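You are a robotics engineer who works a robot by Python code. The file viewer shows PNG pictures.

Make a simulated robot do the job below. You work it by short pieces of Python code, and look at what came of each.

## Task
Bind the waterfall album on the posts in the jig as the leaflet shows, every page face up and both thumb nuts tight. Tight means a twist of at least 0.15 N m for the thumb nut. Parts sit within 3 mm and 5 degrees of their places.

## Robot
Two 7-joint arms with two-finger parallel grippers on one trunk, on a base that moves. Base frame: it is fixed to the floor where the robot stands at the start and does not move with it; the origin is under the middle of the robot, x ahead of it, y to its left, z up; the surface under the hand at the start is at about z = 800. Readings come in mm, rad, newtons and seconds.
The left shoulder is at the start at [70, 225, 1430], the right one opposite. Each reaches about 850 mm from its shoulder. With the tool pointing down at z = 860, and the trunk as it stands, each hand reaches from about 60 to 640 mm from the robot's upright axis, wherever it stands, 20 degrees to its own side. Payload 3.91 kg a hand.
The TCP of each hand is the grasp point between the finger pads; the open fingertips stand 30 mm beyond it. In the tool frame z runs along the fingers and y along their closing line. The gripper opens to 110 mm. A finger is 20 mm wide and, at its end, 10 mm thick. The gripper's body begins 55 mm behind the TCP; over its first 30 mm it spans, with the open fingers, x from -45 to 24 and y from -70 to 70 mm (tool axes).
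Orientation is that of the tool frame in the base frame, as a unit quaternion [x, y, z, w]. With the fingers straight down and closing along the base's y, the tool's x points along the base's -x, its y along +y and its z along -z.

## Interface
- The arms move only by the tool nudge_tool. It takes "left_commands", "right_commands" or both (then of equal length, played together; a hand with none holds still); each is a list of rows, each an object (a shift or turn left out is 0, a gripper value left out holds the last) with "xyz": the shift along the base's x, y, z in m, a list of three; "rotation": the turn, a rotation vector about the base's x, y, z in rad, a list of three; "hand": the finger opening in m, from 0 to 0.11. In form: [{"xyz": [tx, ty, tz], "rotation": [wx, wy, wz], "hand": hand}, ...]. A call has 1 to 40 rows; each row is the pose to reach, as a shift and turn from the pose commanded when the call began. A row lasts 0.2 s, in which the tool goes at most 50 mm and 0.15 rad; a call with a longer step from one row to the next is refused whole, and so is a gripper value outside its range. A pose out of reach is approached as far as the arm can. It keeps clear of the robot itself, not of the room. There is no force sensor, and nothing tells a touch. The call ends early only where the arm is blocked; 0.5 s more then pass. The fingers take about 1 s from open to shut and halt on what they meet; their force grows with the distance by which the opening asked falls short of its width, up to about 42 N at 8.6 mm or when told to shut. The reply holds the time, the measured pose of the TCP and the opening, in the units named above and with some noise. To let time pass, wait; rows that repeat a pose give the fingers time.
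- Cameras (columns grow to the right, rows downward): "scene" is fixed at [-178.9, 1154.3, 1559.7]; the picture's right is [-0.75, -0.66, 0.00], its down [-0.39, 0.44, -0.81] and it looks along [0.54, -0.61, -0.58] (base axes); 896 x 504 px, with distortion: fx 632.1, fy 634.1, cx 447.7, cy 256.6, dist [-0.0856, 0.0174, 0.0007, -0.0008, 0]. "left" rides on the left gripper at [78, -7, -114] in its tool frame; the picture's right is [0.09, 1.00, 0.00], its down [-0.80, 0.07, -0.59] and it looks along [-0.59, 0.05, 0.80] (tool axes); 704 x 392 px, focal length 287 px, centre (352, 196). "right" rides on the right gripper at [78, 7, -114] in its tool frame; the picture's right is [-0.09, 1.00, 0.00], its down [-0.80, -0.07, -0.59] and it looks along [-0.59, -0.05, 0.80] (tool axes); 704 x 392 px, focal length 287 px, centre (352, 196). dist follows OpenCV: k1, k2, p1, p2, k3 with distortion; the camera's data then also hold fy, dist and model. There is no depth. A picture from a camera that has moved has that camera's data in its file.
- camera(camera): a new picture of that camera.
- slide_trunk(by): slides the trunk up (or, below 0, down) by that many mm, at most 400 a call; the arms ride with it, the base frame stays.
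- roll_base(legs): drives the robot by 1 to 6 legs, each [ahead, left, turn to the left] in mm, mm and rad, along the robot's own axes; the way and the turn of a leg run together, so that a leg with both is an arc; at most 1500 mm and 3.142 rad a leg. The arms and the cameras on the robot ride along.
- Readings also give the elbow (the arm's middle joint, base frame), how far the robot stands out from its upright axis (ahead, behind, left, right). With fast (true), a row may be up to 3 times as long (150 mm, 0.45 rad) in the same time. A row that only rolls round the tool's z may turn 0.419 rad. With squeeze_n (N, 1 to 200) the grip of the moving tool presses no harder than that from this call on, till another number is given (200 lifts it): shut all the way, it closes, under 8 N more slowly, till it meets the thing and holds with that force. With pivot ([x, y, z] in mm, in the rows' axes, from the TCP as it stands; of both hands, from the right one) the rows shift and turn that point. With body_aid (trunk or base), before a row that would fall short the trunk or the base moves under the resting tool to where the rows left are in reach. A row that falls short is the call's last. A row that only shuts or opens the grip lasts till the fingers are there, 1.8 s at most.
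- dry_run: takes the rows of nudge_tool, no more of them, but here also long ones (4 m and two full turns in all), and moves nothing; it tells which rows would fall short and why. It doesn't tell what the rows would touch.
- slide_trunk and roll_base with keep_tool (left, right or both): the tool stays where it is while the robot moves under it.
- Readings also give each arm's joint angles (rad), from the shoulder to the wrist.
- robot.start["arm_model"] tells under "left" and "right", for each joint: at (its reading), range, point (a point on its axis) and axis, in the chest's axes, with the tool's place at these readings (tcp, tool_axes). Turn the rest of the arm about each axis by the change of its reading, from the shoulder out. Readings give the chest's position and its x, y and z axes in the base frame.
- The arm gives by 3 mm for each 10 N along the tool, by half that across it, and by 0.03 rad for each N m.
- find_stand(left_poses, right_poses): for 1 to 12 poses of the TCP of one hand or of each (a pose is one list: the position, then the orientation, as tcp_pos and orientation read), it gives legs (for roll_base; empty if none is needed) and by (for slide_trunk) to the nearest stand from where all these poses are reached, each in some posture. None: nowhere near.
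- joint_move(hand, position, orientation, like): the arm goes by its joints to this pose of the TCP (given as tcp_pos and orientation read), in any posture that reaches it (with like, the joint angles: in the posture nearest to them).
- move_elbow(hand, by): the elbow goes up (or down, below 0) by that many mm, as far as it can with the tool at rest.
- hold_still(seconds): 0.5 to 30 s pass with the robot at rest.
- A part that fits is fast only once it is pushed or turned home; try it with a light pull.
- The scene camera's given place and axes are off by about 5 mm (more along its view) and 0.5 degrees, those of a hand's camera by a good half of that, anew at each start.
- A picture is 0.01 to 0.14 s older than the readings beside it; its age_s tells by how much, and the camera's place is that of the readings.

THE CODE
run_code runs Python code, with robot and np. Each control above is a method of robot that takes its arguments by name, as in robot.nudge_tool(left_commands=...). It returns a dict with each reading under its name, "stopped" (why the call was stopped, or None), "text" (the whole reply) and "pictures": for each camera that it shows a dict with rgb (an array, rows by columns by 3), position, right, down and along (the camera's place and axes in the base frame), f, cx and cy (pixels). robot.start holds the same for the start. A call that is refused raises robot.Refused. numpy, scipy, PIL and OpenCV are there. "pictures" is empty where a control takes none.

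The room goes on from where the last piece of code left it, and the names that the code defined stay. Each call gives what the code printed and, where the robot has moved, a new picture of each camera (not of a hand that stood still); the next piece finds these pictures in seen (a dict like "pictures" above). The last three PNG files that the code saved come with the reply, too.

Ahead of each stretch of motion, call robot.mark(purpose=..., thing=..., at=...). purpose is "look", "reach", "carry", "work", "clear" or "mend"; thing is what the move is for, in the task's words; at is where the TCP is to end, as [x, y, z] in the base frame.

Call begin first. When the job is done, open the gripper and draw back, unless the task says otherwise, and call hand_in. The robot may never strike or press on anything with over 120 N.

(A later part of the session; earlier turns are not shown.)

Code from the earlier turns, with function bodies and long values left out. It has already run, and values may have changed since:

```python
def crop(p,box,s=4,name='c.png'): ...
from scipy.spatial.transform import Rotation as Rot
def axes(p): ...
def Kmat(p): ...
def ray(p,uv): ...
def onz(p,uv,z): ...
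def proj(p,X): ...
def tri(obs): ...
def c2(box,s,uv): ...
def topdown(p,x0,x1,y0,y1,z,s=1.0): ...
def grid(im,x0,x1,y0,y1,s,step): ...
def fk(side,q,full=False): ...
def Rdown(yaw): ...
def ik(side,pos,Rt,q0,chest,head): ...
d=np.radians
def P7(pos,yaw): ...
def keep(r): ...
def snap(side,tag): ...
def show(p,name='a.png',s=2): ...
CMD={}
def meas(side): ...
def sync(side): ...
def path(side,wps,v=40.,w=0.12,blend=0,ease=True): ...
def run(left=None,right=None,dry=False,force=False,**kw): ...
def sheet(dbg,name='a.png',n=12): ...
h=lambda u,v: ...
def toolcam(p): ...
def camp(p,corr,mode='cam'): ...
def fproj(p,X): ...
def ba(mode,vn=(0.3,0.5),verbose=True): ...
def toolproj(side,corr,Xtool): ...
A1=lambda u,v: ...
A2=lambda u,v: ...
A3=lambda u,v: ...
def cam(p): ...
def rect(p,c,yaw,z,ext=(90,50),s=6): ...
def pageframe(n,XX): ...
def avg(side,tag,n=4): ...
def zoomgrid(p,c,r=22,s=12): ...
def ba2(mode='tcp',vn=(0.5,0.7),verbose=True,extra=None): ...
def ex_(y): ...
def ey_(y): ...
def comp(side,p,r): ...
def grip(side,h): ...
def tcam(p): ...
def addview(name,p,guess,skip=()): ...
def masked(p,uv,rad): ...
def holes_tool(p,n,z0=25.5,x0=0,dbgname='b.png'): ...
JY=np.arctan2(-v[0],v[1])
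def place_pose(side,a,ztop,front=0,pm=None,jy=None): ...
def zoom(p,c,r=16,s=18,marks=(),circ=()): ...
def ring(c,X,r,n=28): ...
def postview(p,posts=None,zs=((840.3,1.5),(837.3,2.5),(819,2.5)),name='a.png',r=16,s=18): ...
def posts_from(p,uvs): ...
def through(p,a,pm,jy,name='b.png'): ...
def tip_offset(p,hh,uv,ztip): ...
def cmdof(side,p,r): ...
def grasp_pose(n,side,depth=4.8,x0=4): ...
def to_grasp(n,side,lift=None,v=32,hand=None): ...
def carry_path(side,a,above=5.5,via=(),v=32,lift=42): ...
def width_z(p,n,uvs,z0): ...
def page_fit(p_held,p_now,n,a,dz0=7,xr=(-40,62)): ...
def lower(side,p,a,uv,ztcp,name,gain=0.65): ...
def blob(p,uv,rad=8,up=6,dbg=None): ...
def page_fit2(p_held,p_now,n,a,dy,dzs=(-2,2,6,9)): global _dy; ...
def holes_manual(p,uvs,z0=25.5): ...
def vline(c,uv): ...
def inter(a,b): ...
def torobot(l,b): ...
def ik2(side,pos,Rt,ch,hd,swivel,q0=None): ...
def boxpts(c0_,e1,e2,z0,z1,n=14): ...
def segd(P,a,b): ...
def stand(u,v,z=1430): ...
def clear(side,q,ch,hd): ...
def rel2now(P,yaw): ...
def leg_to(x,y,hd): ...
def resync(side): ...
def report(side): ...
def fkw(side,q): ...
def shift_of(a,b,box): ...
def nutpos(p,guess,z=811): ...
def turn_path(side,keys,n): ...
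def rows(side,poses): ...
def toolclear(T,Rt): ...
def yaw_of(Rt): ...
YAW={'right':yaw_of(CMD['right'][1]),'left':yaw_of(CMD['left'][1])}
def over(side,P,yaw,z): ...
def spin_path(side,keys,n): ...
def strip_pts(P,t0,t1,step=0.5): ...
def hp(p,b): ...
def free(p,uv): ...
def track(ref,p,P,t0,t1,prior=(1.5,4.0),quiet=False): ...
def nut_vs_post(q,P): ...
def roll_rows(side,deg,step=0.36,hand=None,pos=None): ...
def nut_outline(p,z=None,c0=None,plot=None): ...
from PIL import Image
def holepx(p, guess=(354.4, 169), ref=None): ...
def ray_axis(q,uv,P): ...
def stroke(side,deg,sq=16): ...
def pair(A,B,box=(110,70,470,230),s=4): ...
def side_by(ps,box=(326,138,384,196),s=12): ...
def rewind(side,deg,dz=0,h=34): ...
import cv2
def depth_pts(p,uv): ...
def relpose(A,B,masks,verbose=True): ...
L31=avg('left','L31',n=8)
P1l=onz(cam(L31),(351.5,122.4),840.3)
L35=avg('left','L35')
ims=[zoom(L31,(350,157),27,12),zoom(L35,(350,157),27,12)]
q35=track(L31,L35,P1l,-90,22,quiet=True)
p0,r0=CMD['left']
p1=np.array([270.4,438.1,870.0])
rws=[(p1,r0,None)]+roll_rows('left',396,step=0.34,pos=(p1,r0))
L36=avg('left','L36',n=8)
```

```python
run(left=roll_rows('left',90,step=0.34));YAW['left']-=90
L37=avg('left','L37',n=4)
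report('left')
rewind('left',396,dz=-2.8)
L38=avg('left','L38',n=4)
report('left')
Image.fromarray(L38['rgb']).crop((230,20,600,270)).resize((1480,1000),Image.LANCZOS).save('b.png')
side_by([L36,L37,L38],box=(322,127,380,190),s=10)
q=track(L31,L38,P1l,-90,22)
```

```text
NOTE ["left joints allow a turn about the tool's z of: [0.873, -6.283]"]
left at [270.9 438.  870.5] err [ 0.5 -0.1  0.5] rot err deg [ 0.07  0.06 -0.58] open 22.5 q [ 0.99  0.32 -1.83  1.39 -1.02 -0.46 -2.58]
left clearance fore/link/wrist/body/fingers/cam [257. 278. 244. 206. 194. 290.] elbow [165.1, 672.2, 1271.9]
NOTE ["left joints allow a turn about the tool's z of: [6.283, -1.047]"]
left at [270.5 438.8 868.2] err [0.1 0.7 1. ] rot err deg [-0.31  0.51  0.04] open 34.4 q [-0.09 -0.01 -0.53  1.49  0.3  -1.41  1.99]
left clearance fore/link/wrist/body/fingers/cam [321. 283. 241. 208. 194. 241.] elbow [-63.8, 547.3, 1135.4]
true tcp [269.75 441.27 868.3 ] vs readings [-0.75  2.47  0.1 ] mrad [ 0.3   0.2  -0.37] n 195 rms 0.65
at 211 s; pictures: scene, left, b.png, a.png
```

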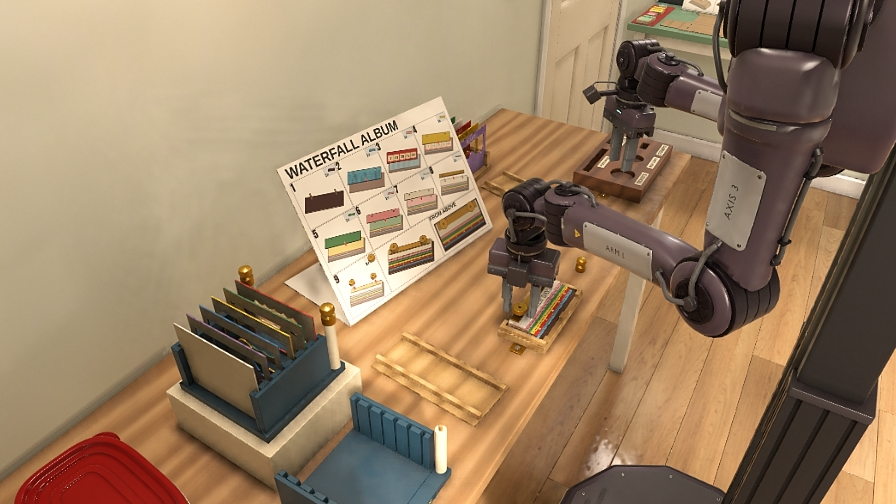

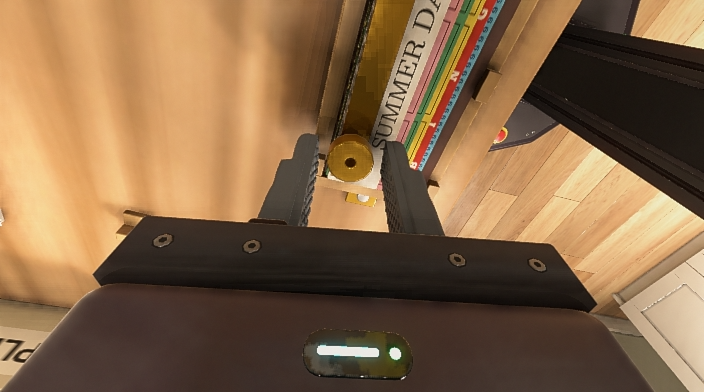

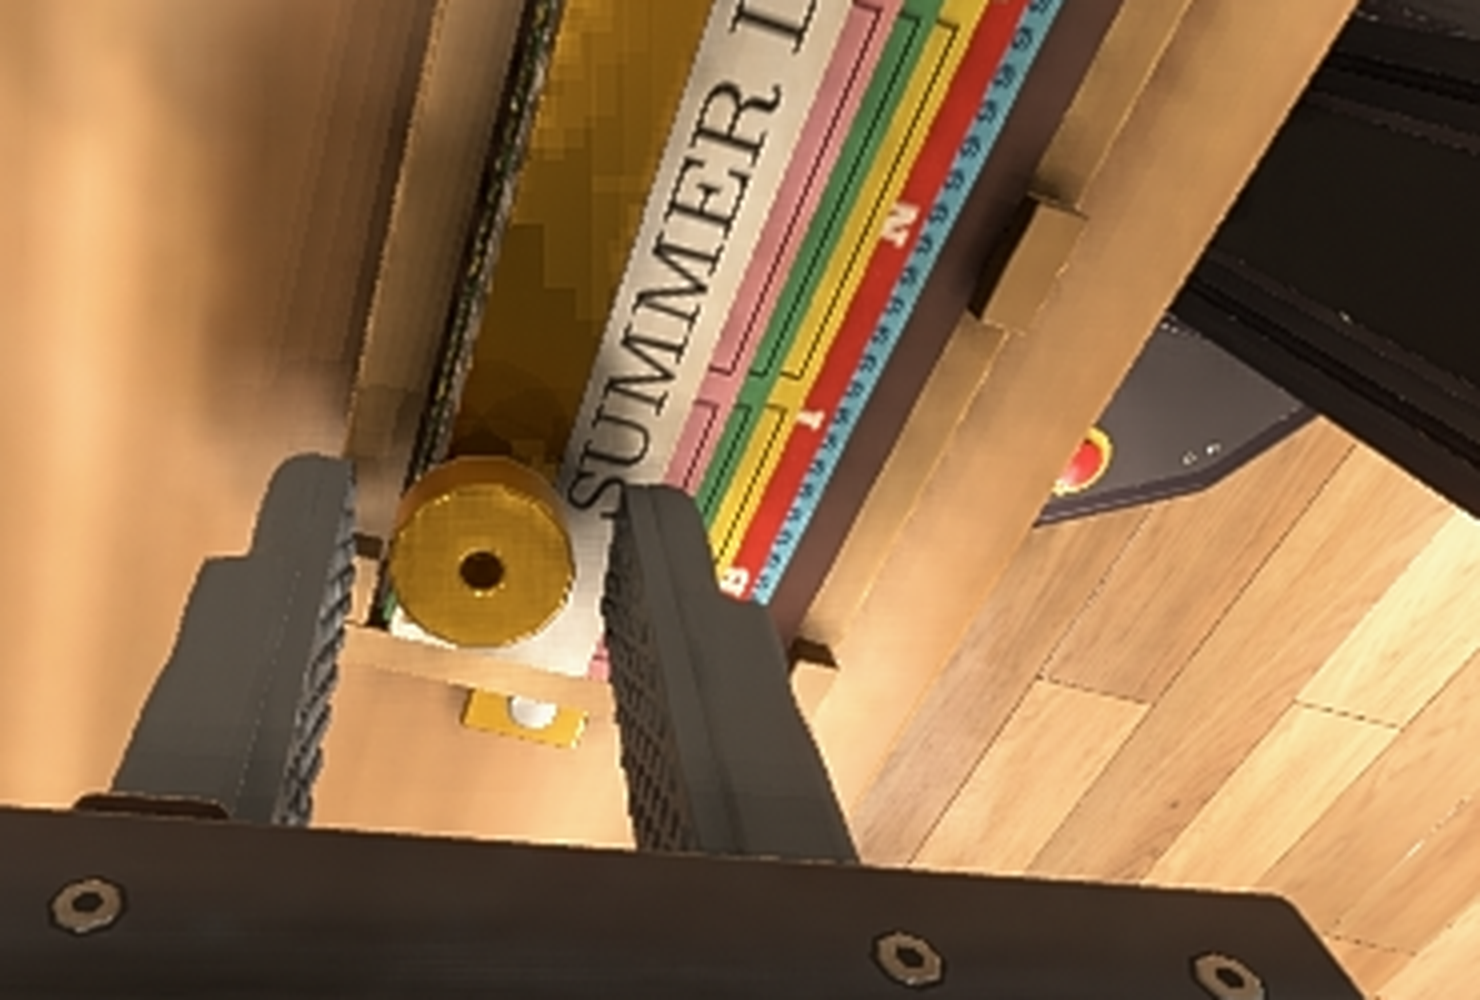

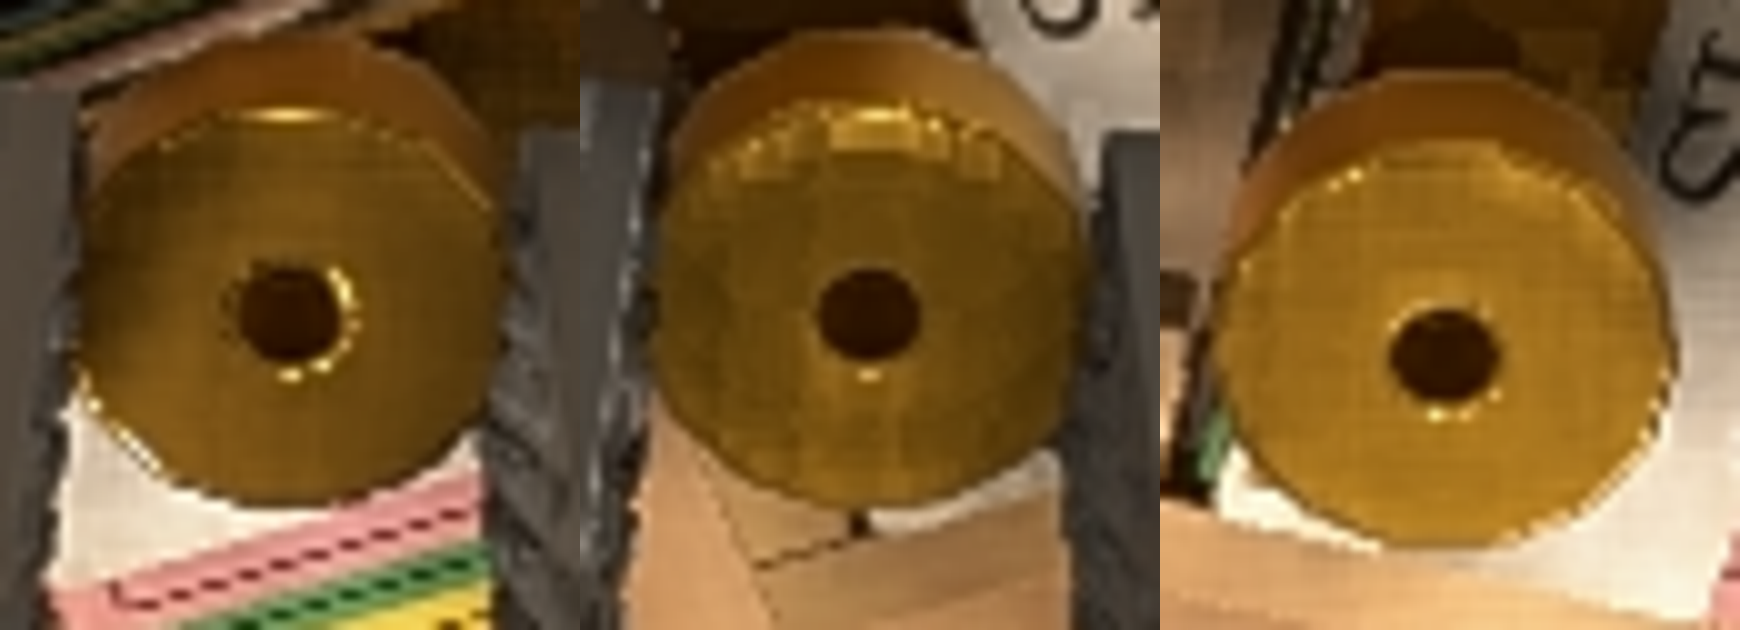

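```python
p0,r0=CMD['left'];p1=p0+[0,0,-1.0]
run(left=[(p1,r0,0)]+roll_rows('left',396,step=0.36,pos=(p1,r0)),squeeze_n=16);YAW['left']-=396
L39=avg('left','L39',n=4)
rewind('left',396,dz=-0.8)
L40=avg('left','L40',n=4)
side_by([L38,L39,L40],box=(322,127,380,195),s=10)
def holefit(p,c0):
    g=p['rgb'].astype('f4').sum(2);u0,v0=int(round(c0[0])),int(round(c0[1]))
    for _ in range(3):
        w=g[v0-8:v0+9,u0-8:u0+9];th=(np.percentile(w,10)+np.percentile(w,70))/2
        m=np.clip((th-w)/(th-w.min())*3+0.5,0,1);yy,xx=np.mgrid[-8:9,-8:9];m*=(xx**2+yy**2)<=56
        c=np.array([u0+(m*xx).sum()/m.sum(),v0+(m*yy).sum()/m.sum()]);u0,v0=int(round(c[0])),int(round(c[1]))
    return c
q=track(L38,L40,P1l,-70,0)
for a in (L38,q):
    uv=holefit(a,(350,163));print(uv,ray_axis(a,uv,P1l))
```

```text
NOTE ["left joints allow a turn about the tool's z of: [0.873, -6.283]"]
left at [268.7 437.5 866.3] err [-1.7 -0.6  0.1] rot err deg [-0.02 -0.01 -0.26] open 22.4 q [ 0.98  0.32 -1.83  1.38 -1.01 -0.47 -2.59]
NOTE ["left joints allow a turn about the tool's z of: [6.283, -1.047]"]
left at [268.4 437.3 866.4] err [-2.  -0.8  1. ] rot err deg [-0.09  0.22 -0.12] open 33.5 q [-0.09 -0.01 -0.53  1.48  0.3  -1.4   1.99]
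true tcp [270.53 438.04 867.  ] vs readings [2.13 0.74 0.6 ] mrad [0.15 0.41 4.54] n 7470 rms 0.12
[350.03 162.23] (np.float64(850.5450268385031), array(-0.3))
[349.73 163.79] (np.float64(849.7888845525641), array(-0.26))
at 220 s; pictures: scene, a.png
```

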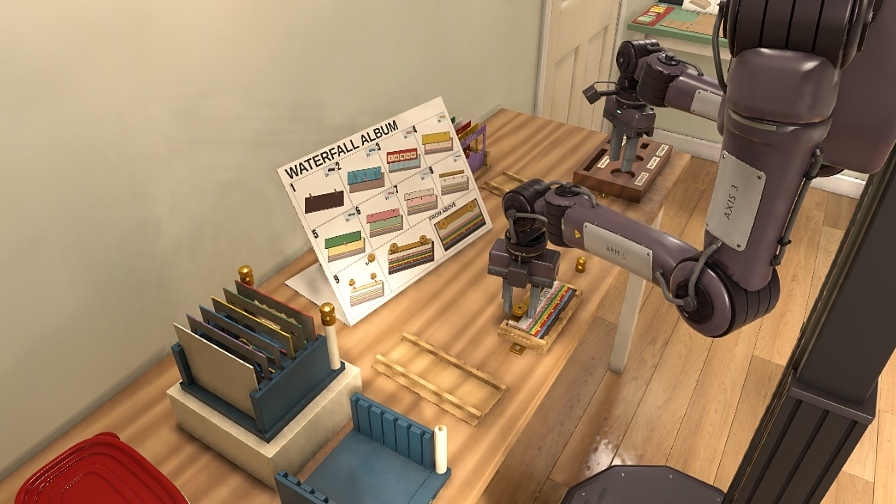

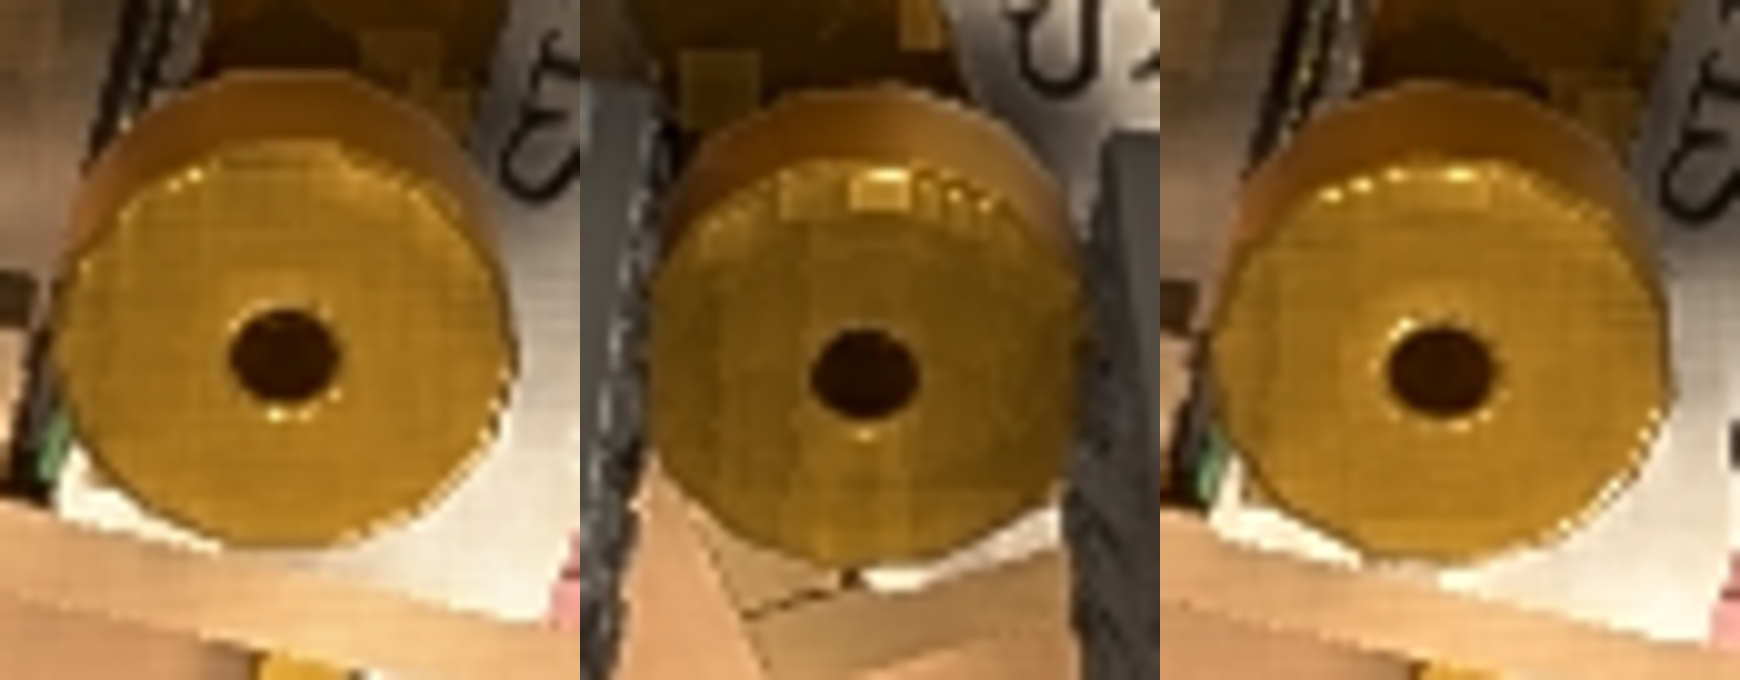

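```python
stroke('left',396)
L41=avg('left','L41',n=4)
side_by([L39,L41],box=(322,127,380,195),s=12)
q=track(L39,L41,P1l,-70,0)
for a in (L39,q):
    uv=holefit(a,(350,163));print(uv,ray_axis(a,uv,P1l))
```

```text
NOTE ["left joints allow a turn about the tool's z of: [0.873, -6.283]"]
left at [268.9 437.4 865. ] err [-1.5 -0.7 -0.4] rot err deg [-0.07  0.24 -0.58] open 22.7 q [ 1.    0.31 -1.86  1.38 -1.   -0.44 -2.58]
yaw -286 opening 22.7
true tcp [268.5  436.52 865.64] vs readings [-0.4  -0.88  0.64] mrad [-0.02  0.08 -4.11] n 8514 rms 0.12
[350.03 164.07] (np.float64(847.7062148481587), array(1.91))
[349.93 165.42] (np.float64(846.6622958648002), array(1.92))
at 226 s; pictures: scene, left, a.png
```

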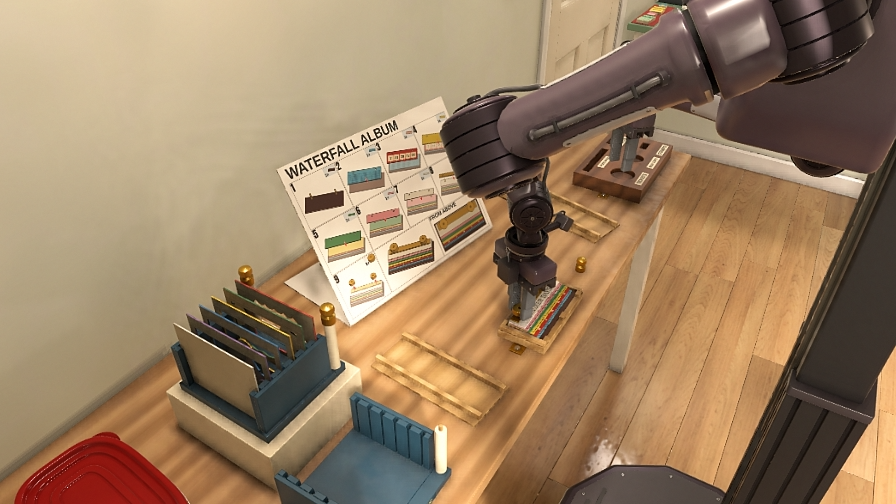

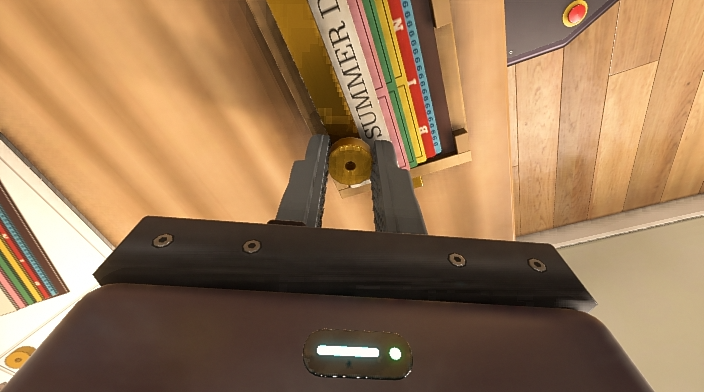

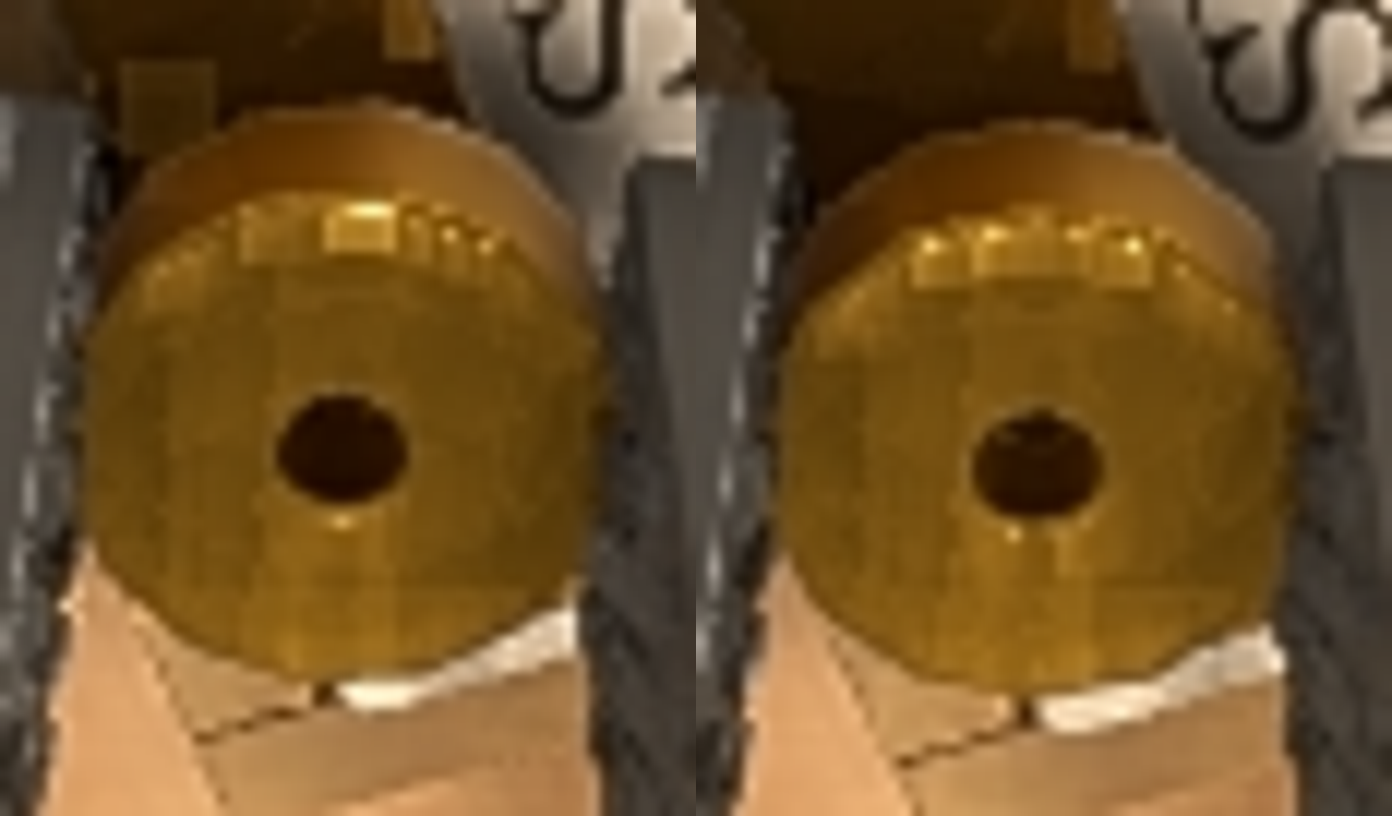

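```python
robot.mark(purpose='work',thing='thumb nut on the left post',at=[270.6,437.5,864.5])
rewind('left',396,dz=-0.7)
L42=avg('left','L42',n=4)
stroke('left',396)
L43=avg('left','L43',n=4)
side_by([L42,L41,L43],box=(322,127,380,195),s=10)
q=track(L39,L43,P1l,-70,0)
uv=holefit(q,(350,165));print(uv,ray_axis(q,uv,P1l))
q=track(L38,L42,P1l,-70,0)
uv=holefit(q,(350,165));print(uv,ray_axis(q,uv,P1l))
```

```text
NOTE ["left joints allow a turn about the tool's z of: [6.283, -1.047]"]
left at [268.4 437.3 865.3] err [-2.  -0.8  0.6] rot err deg [-0.22  0.44  0.04] open 33.5 q [-0.09 -0.01 -0.53  1.48  0.29 -1.41  2.  ]
NOTE ["left joints allow a turn about the tool's z of: [0.873, -6.283]"]
left at [270.5 438.2 864. ] err [ 0.1  0.1 -0.7] rot err deg [ 0.07  0.06 -0.26] open 24.1 q [ 1.    0.31 -1.85  1.38 -1.   -0.45 -2.57]
yaw -286 opening 24.1
true tcp [268.94 438.1  864.82] vs readings [-1.56 -0.1   0.82] mrad [  0.08  -0.42 -13.72] n 8412 rms 0.12
[350.17 163.02] (np.float64(846.248214747134), array(1.88))
true tcp [269.65 437.67 866.26] vs readings [1.25 0.37 0.96] mrad [ 0.22 -0.11  0.47] n 7396 rms 0.11
[347.87 163.32] (np.float64(848.631095635473), array(-0.19))
at 237 s; pictures: scene, a.png
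```

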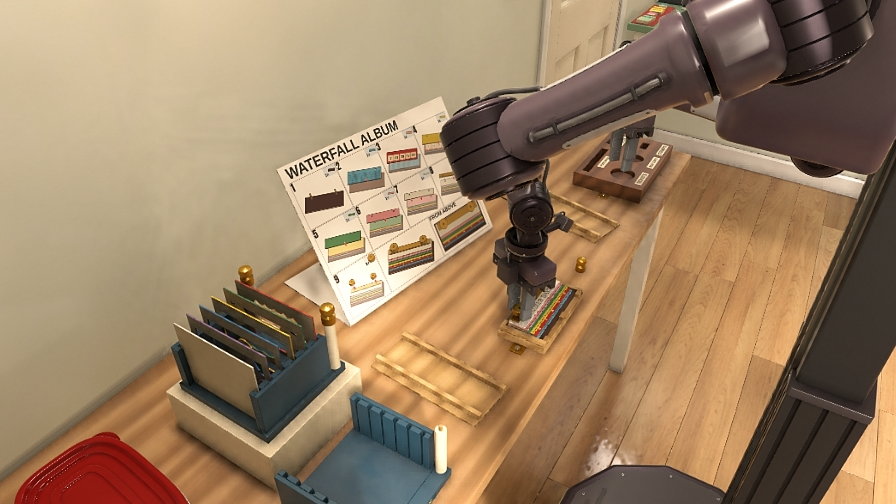

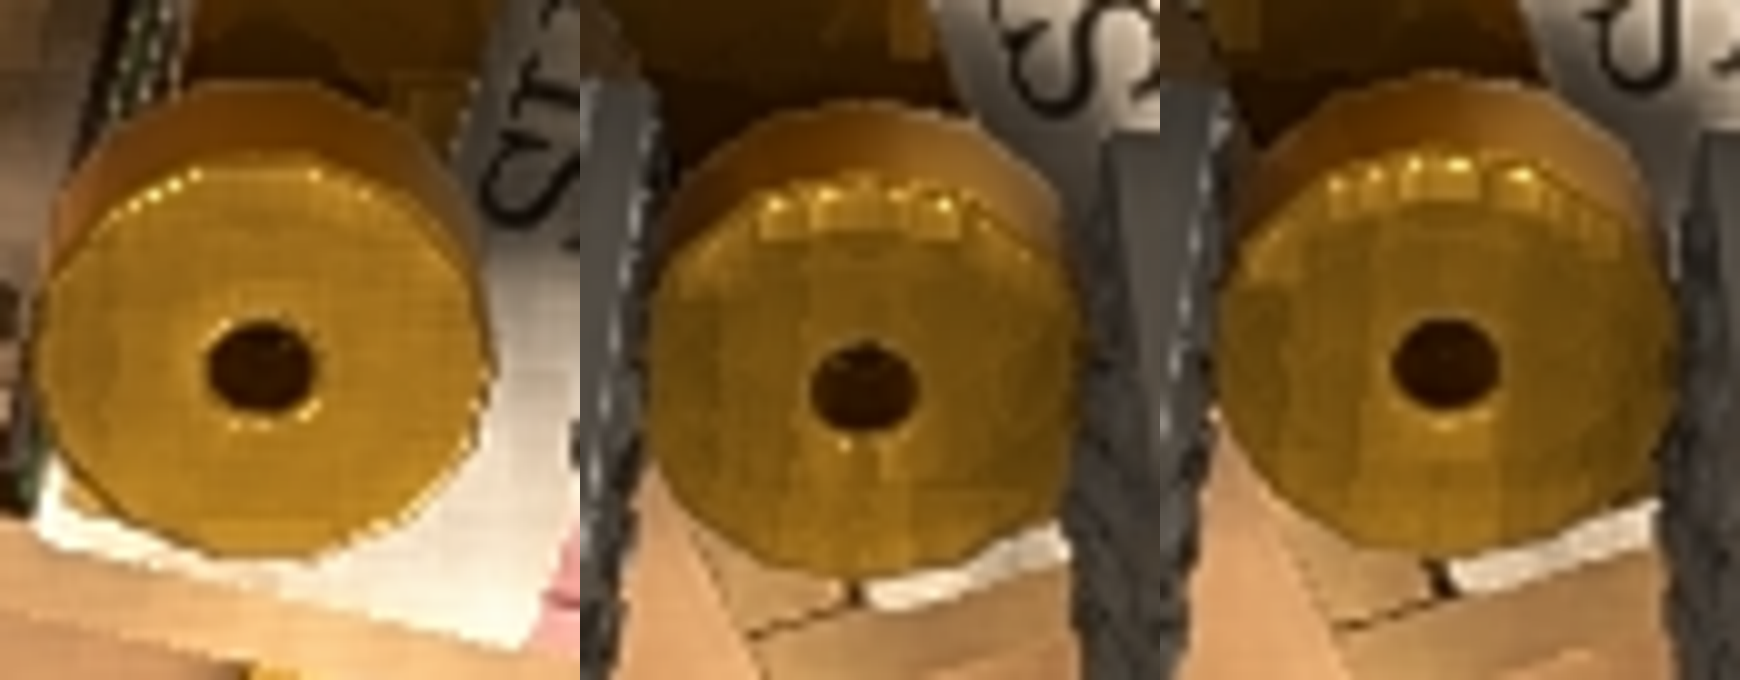

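```python
rewind('left',112.5)
stroke('left',112.5,sq=28)
L44=avg('left','L44',n=8)
side_by([L43,L44],box=(322,127,380,195),s=12)
q=track(L39,L44,P1l,-70,0)
uv=holefit(q,(350,164));print(uv,ray_axis(q,uv,P1l))
```

```text
NOTE ["left joints allow a turn about the tool's z of: [2.793, -6.109]"]
left at [270.4 439.3 865.2] err [0.  1.2 0.5] rot err deg [ 0.02 -0.19 -0.24] open 34.1 q [ 0.64  0.36 -1.33  1.34 -1.13 -0.78 -0.94]
NOTE ["left joints allow a turn about the tool's z of: [0.873, -6.283]"]
left at [270.1 438.2 866.2] err [-0.3  0.1  1.5] rot err deg [-0.09  0.08 -0.42] open 22.5 q [ 1.    0.31 -1.86  1.38 -0.99 -0.44 -2.57]
yaw -286.0 opening 22.5
true tcp [268.68 437.37 865.44] vs readings [-1.42 -0.83 -0.76] mrad [ -0.23  -0.29 -12.28] n 8424 rms 0.12
[350.07 163.8 ] (np.float64(846.2461326524277), array(1.93))
at 243 s; pictures: scene, a.png
```

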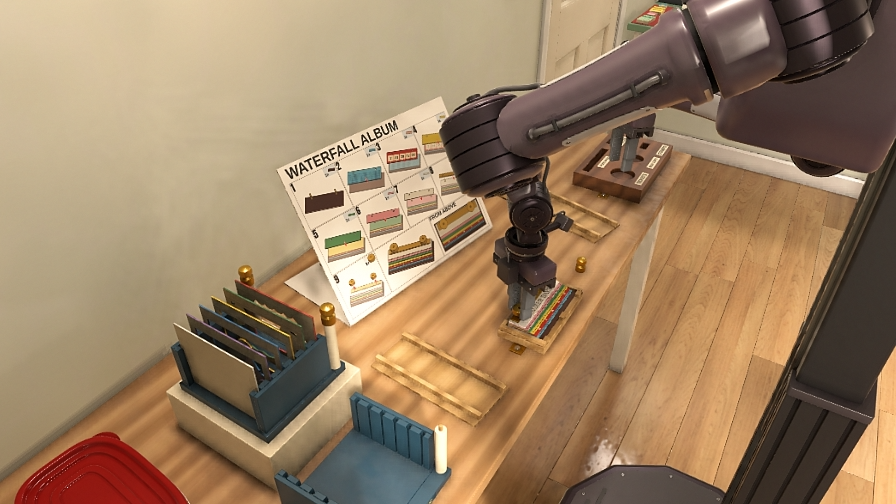

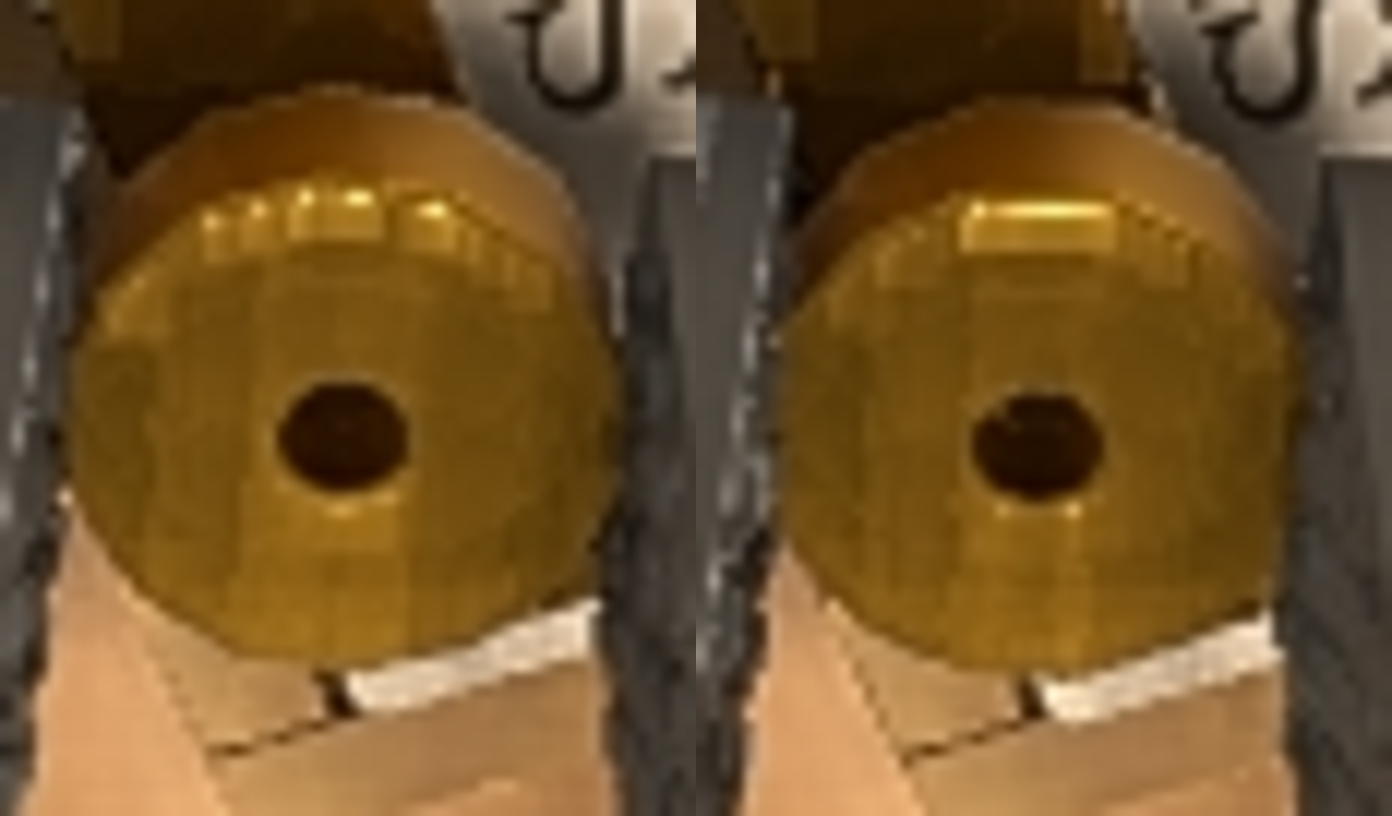

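```python
run(left=roll_rows('left',15,step=0.36));YAW['left']-=15
L45=avg('left','L45',n=8)
side_by([L44,L45],box=(322,127,380,195),s=12)
```

```text
NOTE ["left joints allow a turn about the tool's z of: [0.524, -6.283]"]
left at [270.2 438.5 866. ] err [-0.2  0.4  1.3] rot err deg [-0.26  0.14 -0.08] open 23.8 q [ 1.04  0.3  -1.92  1.39 -0.97 -0.41 -2.8 ]
at 244 s; pictures: scene, left, a.png
```

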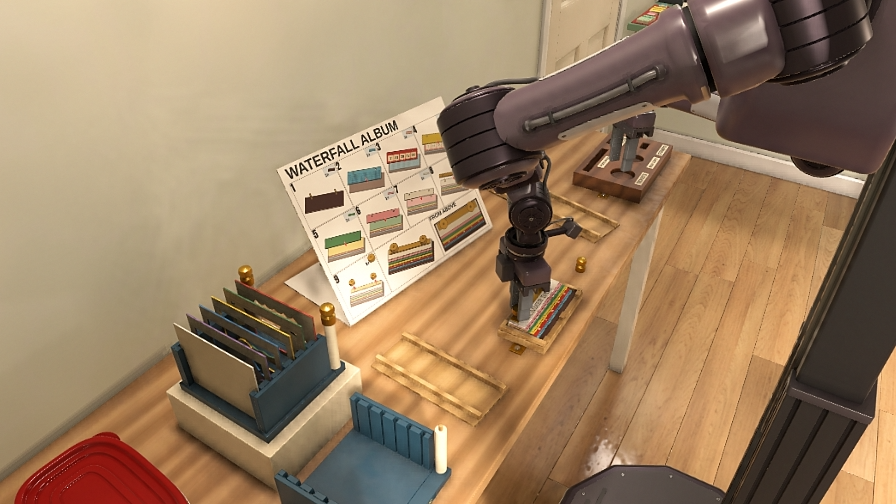

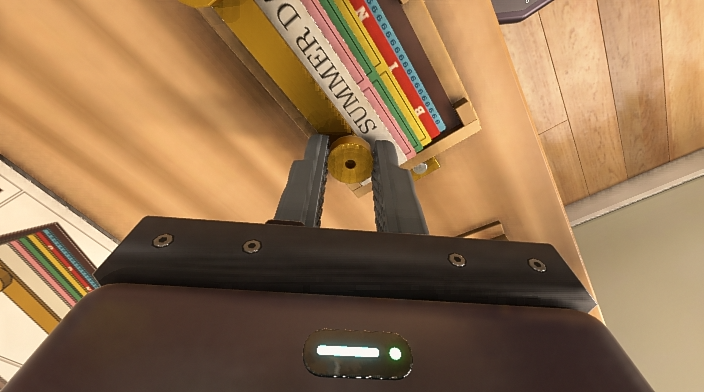

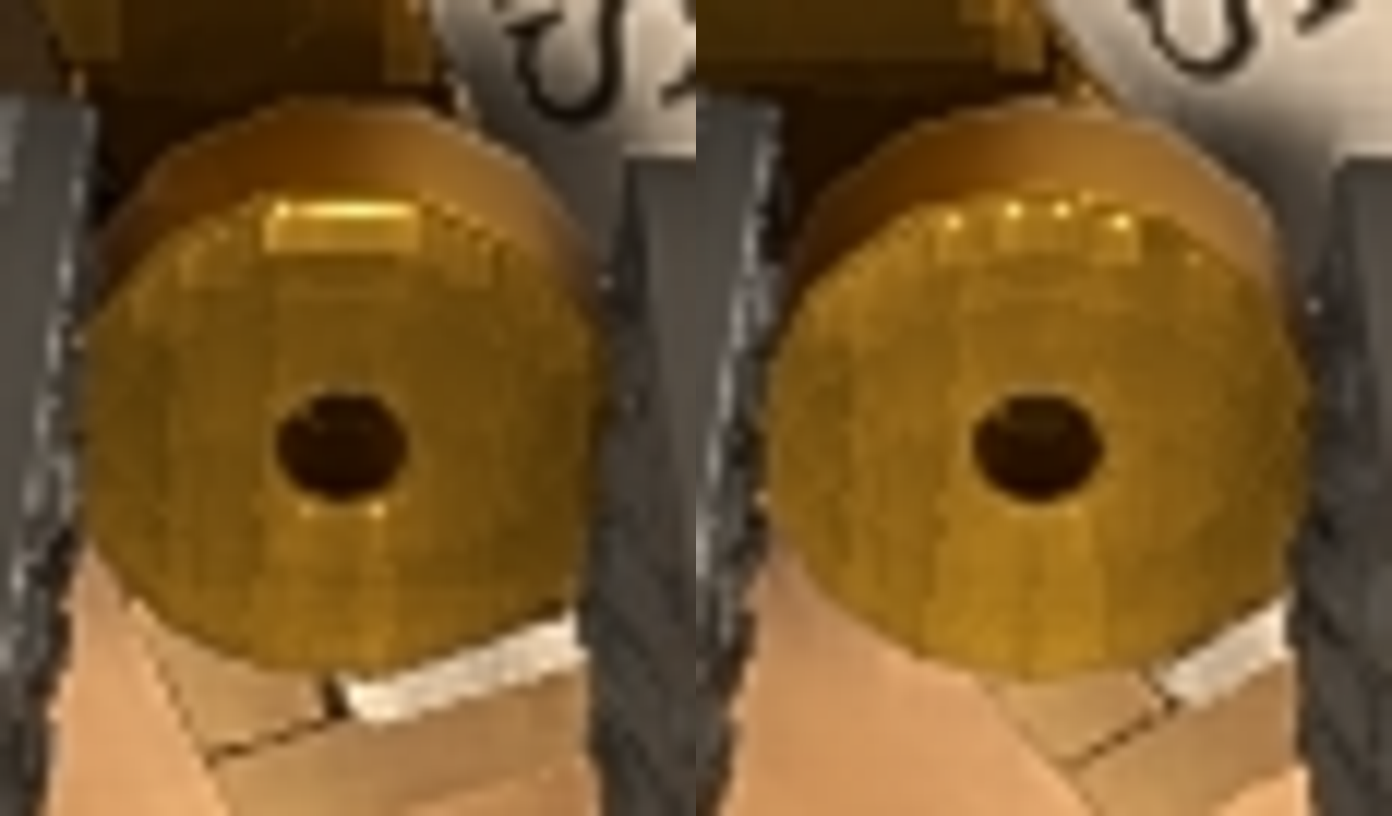

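```python
p0,r0=CMD['left']
robot.mark(purpose='clear',thing='thumb nut on the left post',at=[270,500,1030])
ll=[(p0,r0,38)]+path('left',[(p0+[0,0,45],Rot.from_rotvec([0,0,d(12)])*r0,38),(np.array([270,500,1030.]),Rot.from_rotvec([0,0,d(110)])*r0,38)],v=25,w=0.13,blend=0.9)
print(len(ll))
run(left=ll);YAW['left']+=110
report('left')
L46=avg('left','L46',n=8)
Image.fromarray(L46['rgb']).resize((1408,784),Image.LANCZOS).save('b.png')
S=[robot.camera(camera='scene')['pictures']['scene']['rgb'].astype('f4') for i in range(6)];S=np.mean(S,0).astype('u1')
Image.fromarray(S).crop((280,90,620,370)).resize((1360,1120),Image.LANCZOS).save('a.png')
```

```text
18
NOTE ["left joints allow a turn about the tool's z of: [2.618, -3.665]"]
left at [ 269.4  500.6 1029.7] err [-0.6  0.6 -0.3] rot err deg [-0.04 -0.18 -0.18] open 37.3 q [ 1.4   0.61 -1.85  1.91 -1.26 -0.26 -0.64]
left clearance fore/link/wrist/body/fingers/cam [330. 309. 266. 239. 246. 278.] elbow [165.2, 756.1, 1385.7]
at 248 s; pictures: scene, left, b.png, a.png
```

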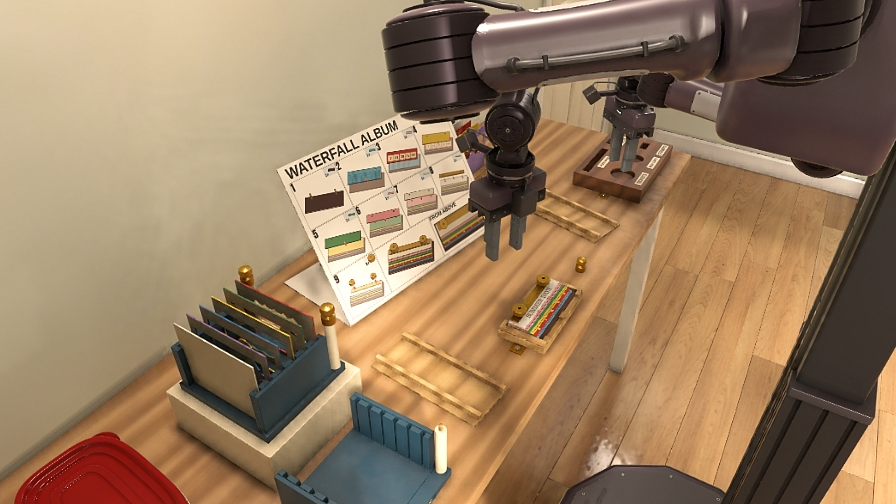

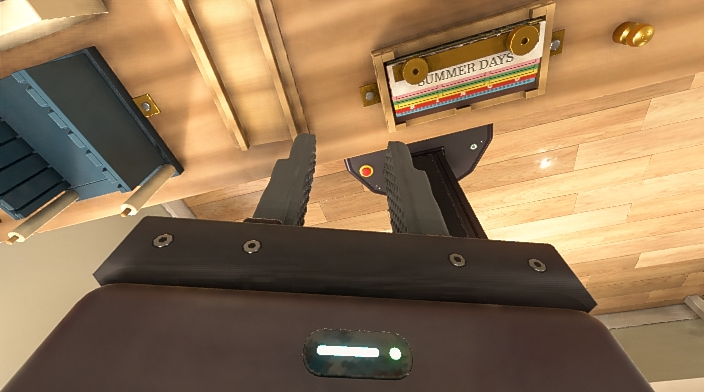

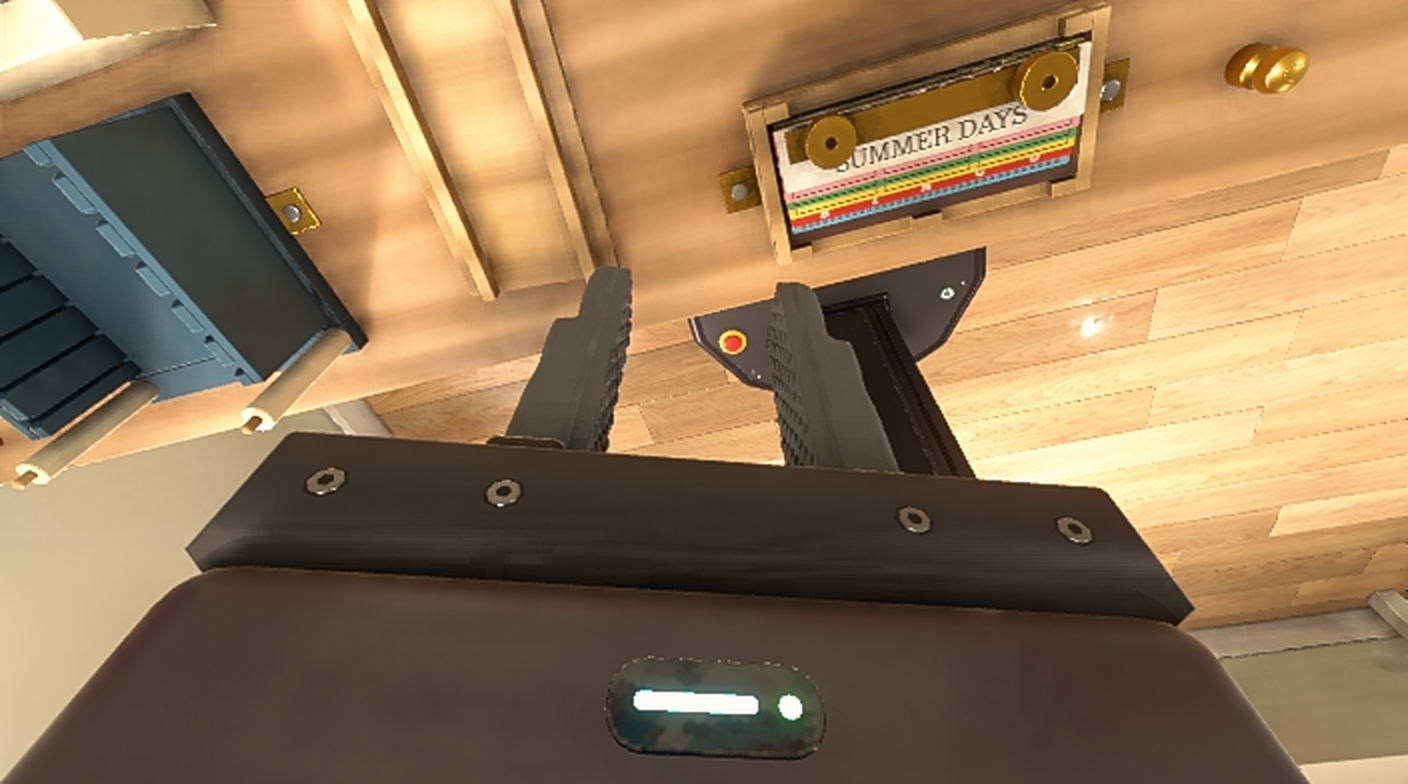

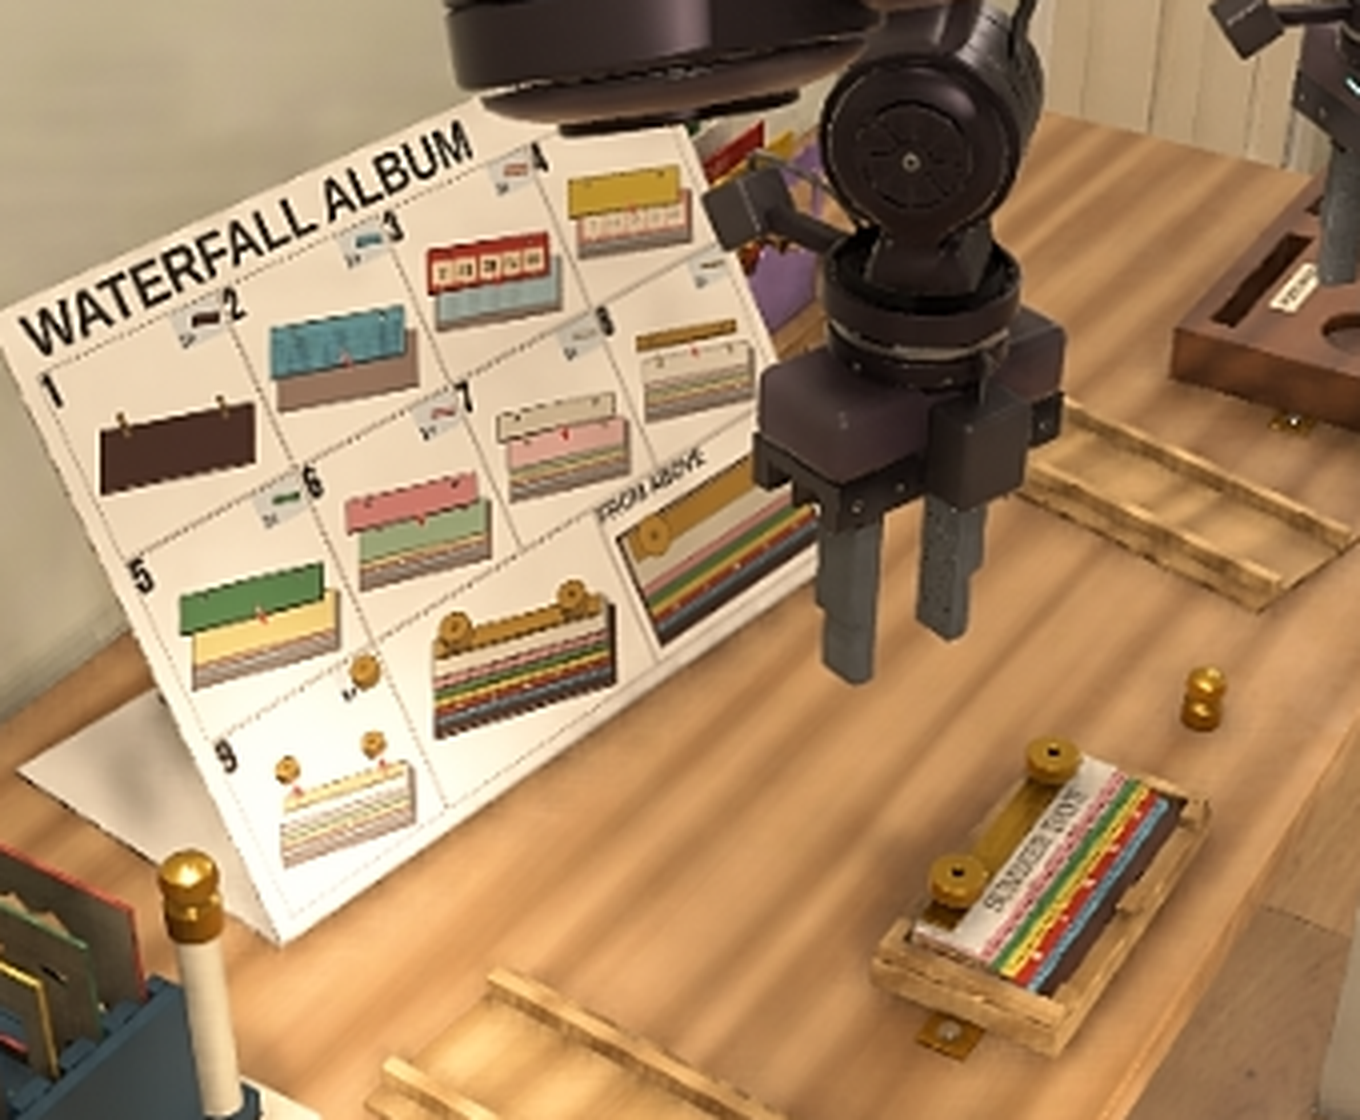

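```python
def darkc(p,c0,r=4):
    g=p['rgb'].astype('f4').sum(2);u0,v0=int(round(c0[0])),int(round(c0[1]))
    w=g[v0-r:v0+r+1,u0-r:u0+r+1];th=(w.min()+np.median(w))/2;m=np.clip(th-w,0,None);yy,xx=np.mgrid[-r:r+1,-r:r+1]
    return np.array([u0+(m*xx).sum()/m.sum(),v0+(m*yy).sum()/m.sum()])
h1=darkc(L46,(415.5,71.5));h2=darkc(L46,(524.5,41))
a=onz(cam(L46),h1,845);b=onz(cam(L46),h2,845);print(h1,h2,a,b,np.linalg.norm(a-b),np.degrees(np.arctan2(-(a-b)[0],(a-b)[1])))
# rectified top view of the album
c=cam(L46);s,t=np.meshgrid(np.arange(30,-80,-0.125),np.arange(45,-145,-0.125),indexing='ij')
X=np.array([P1l[0],P1l[1],826.])+s.reshape(-1,1)*ex_(JY)+t.reshape(-1,1)*ey_(JY)
uv=fproj(c,X).reshape(*s.shape,2).astype('f4')
Image.fromarray(cv2.remap(L46['rgb'],uv[...,0],uv[...,1],cv2.INTER_CUBIC)).save('b.png')
S0=robot.start['pictures']['scene']['rgb']
Image.fromarray(np.vstack([S0,S])).save('a.png')
```

```text
[414.96  71.27] [524.34  40.72] [271.02 439.04 845.  ] [287.76 340.32 845.  ] 100.13085376236378 9.624197824045336
at 248 s; pictures: b.png, a.png
```

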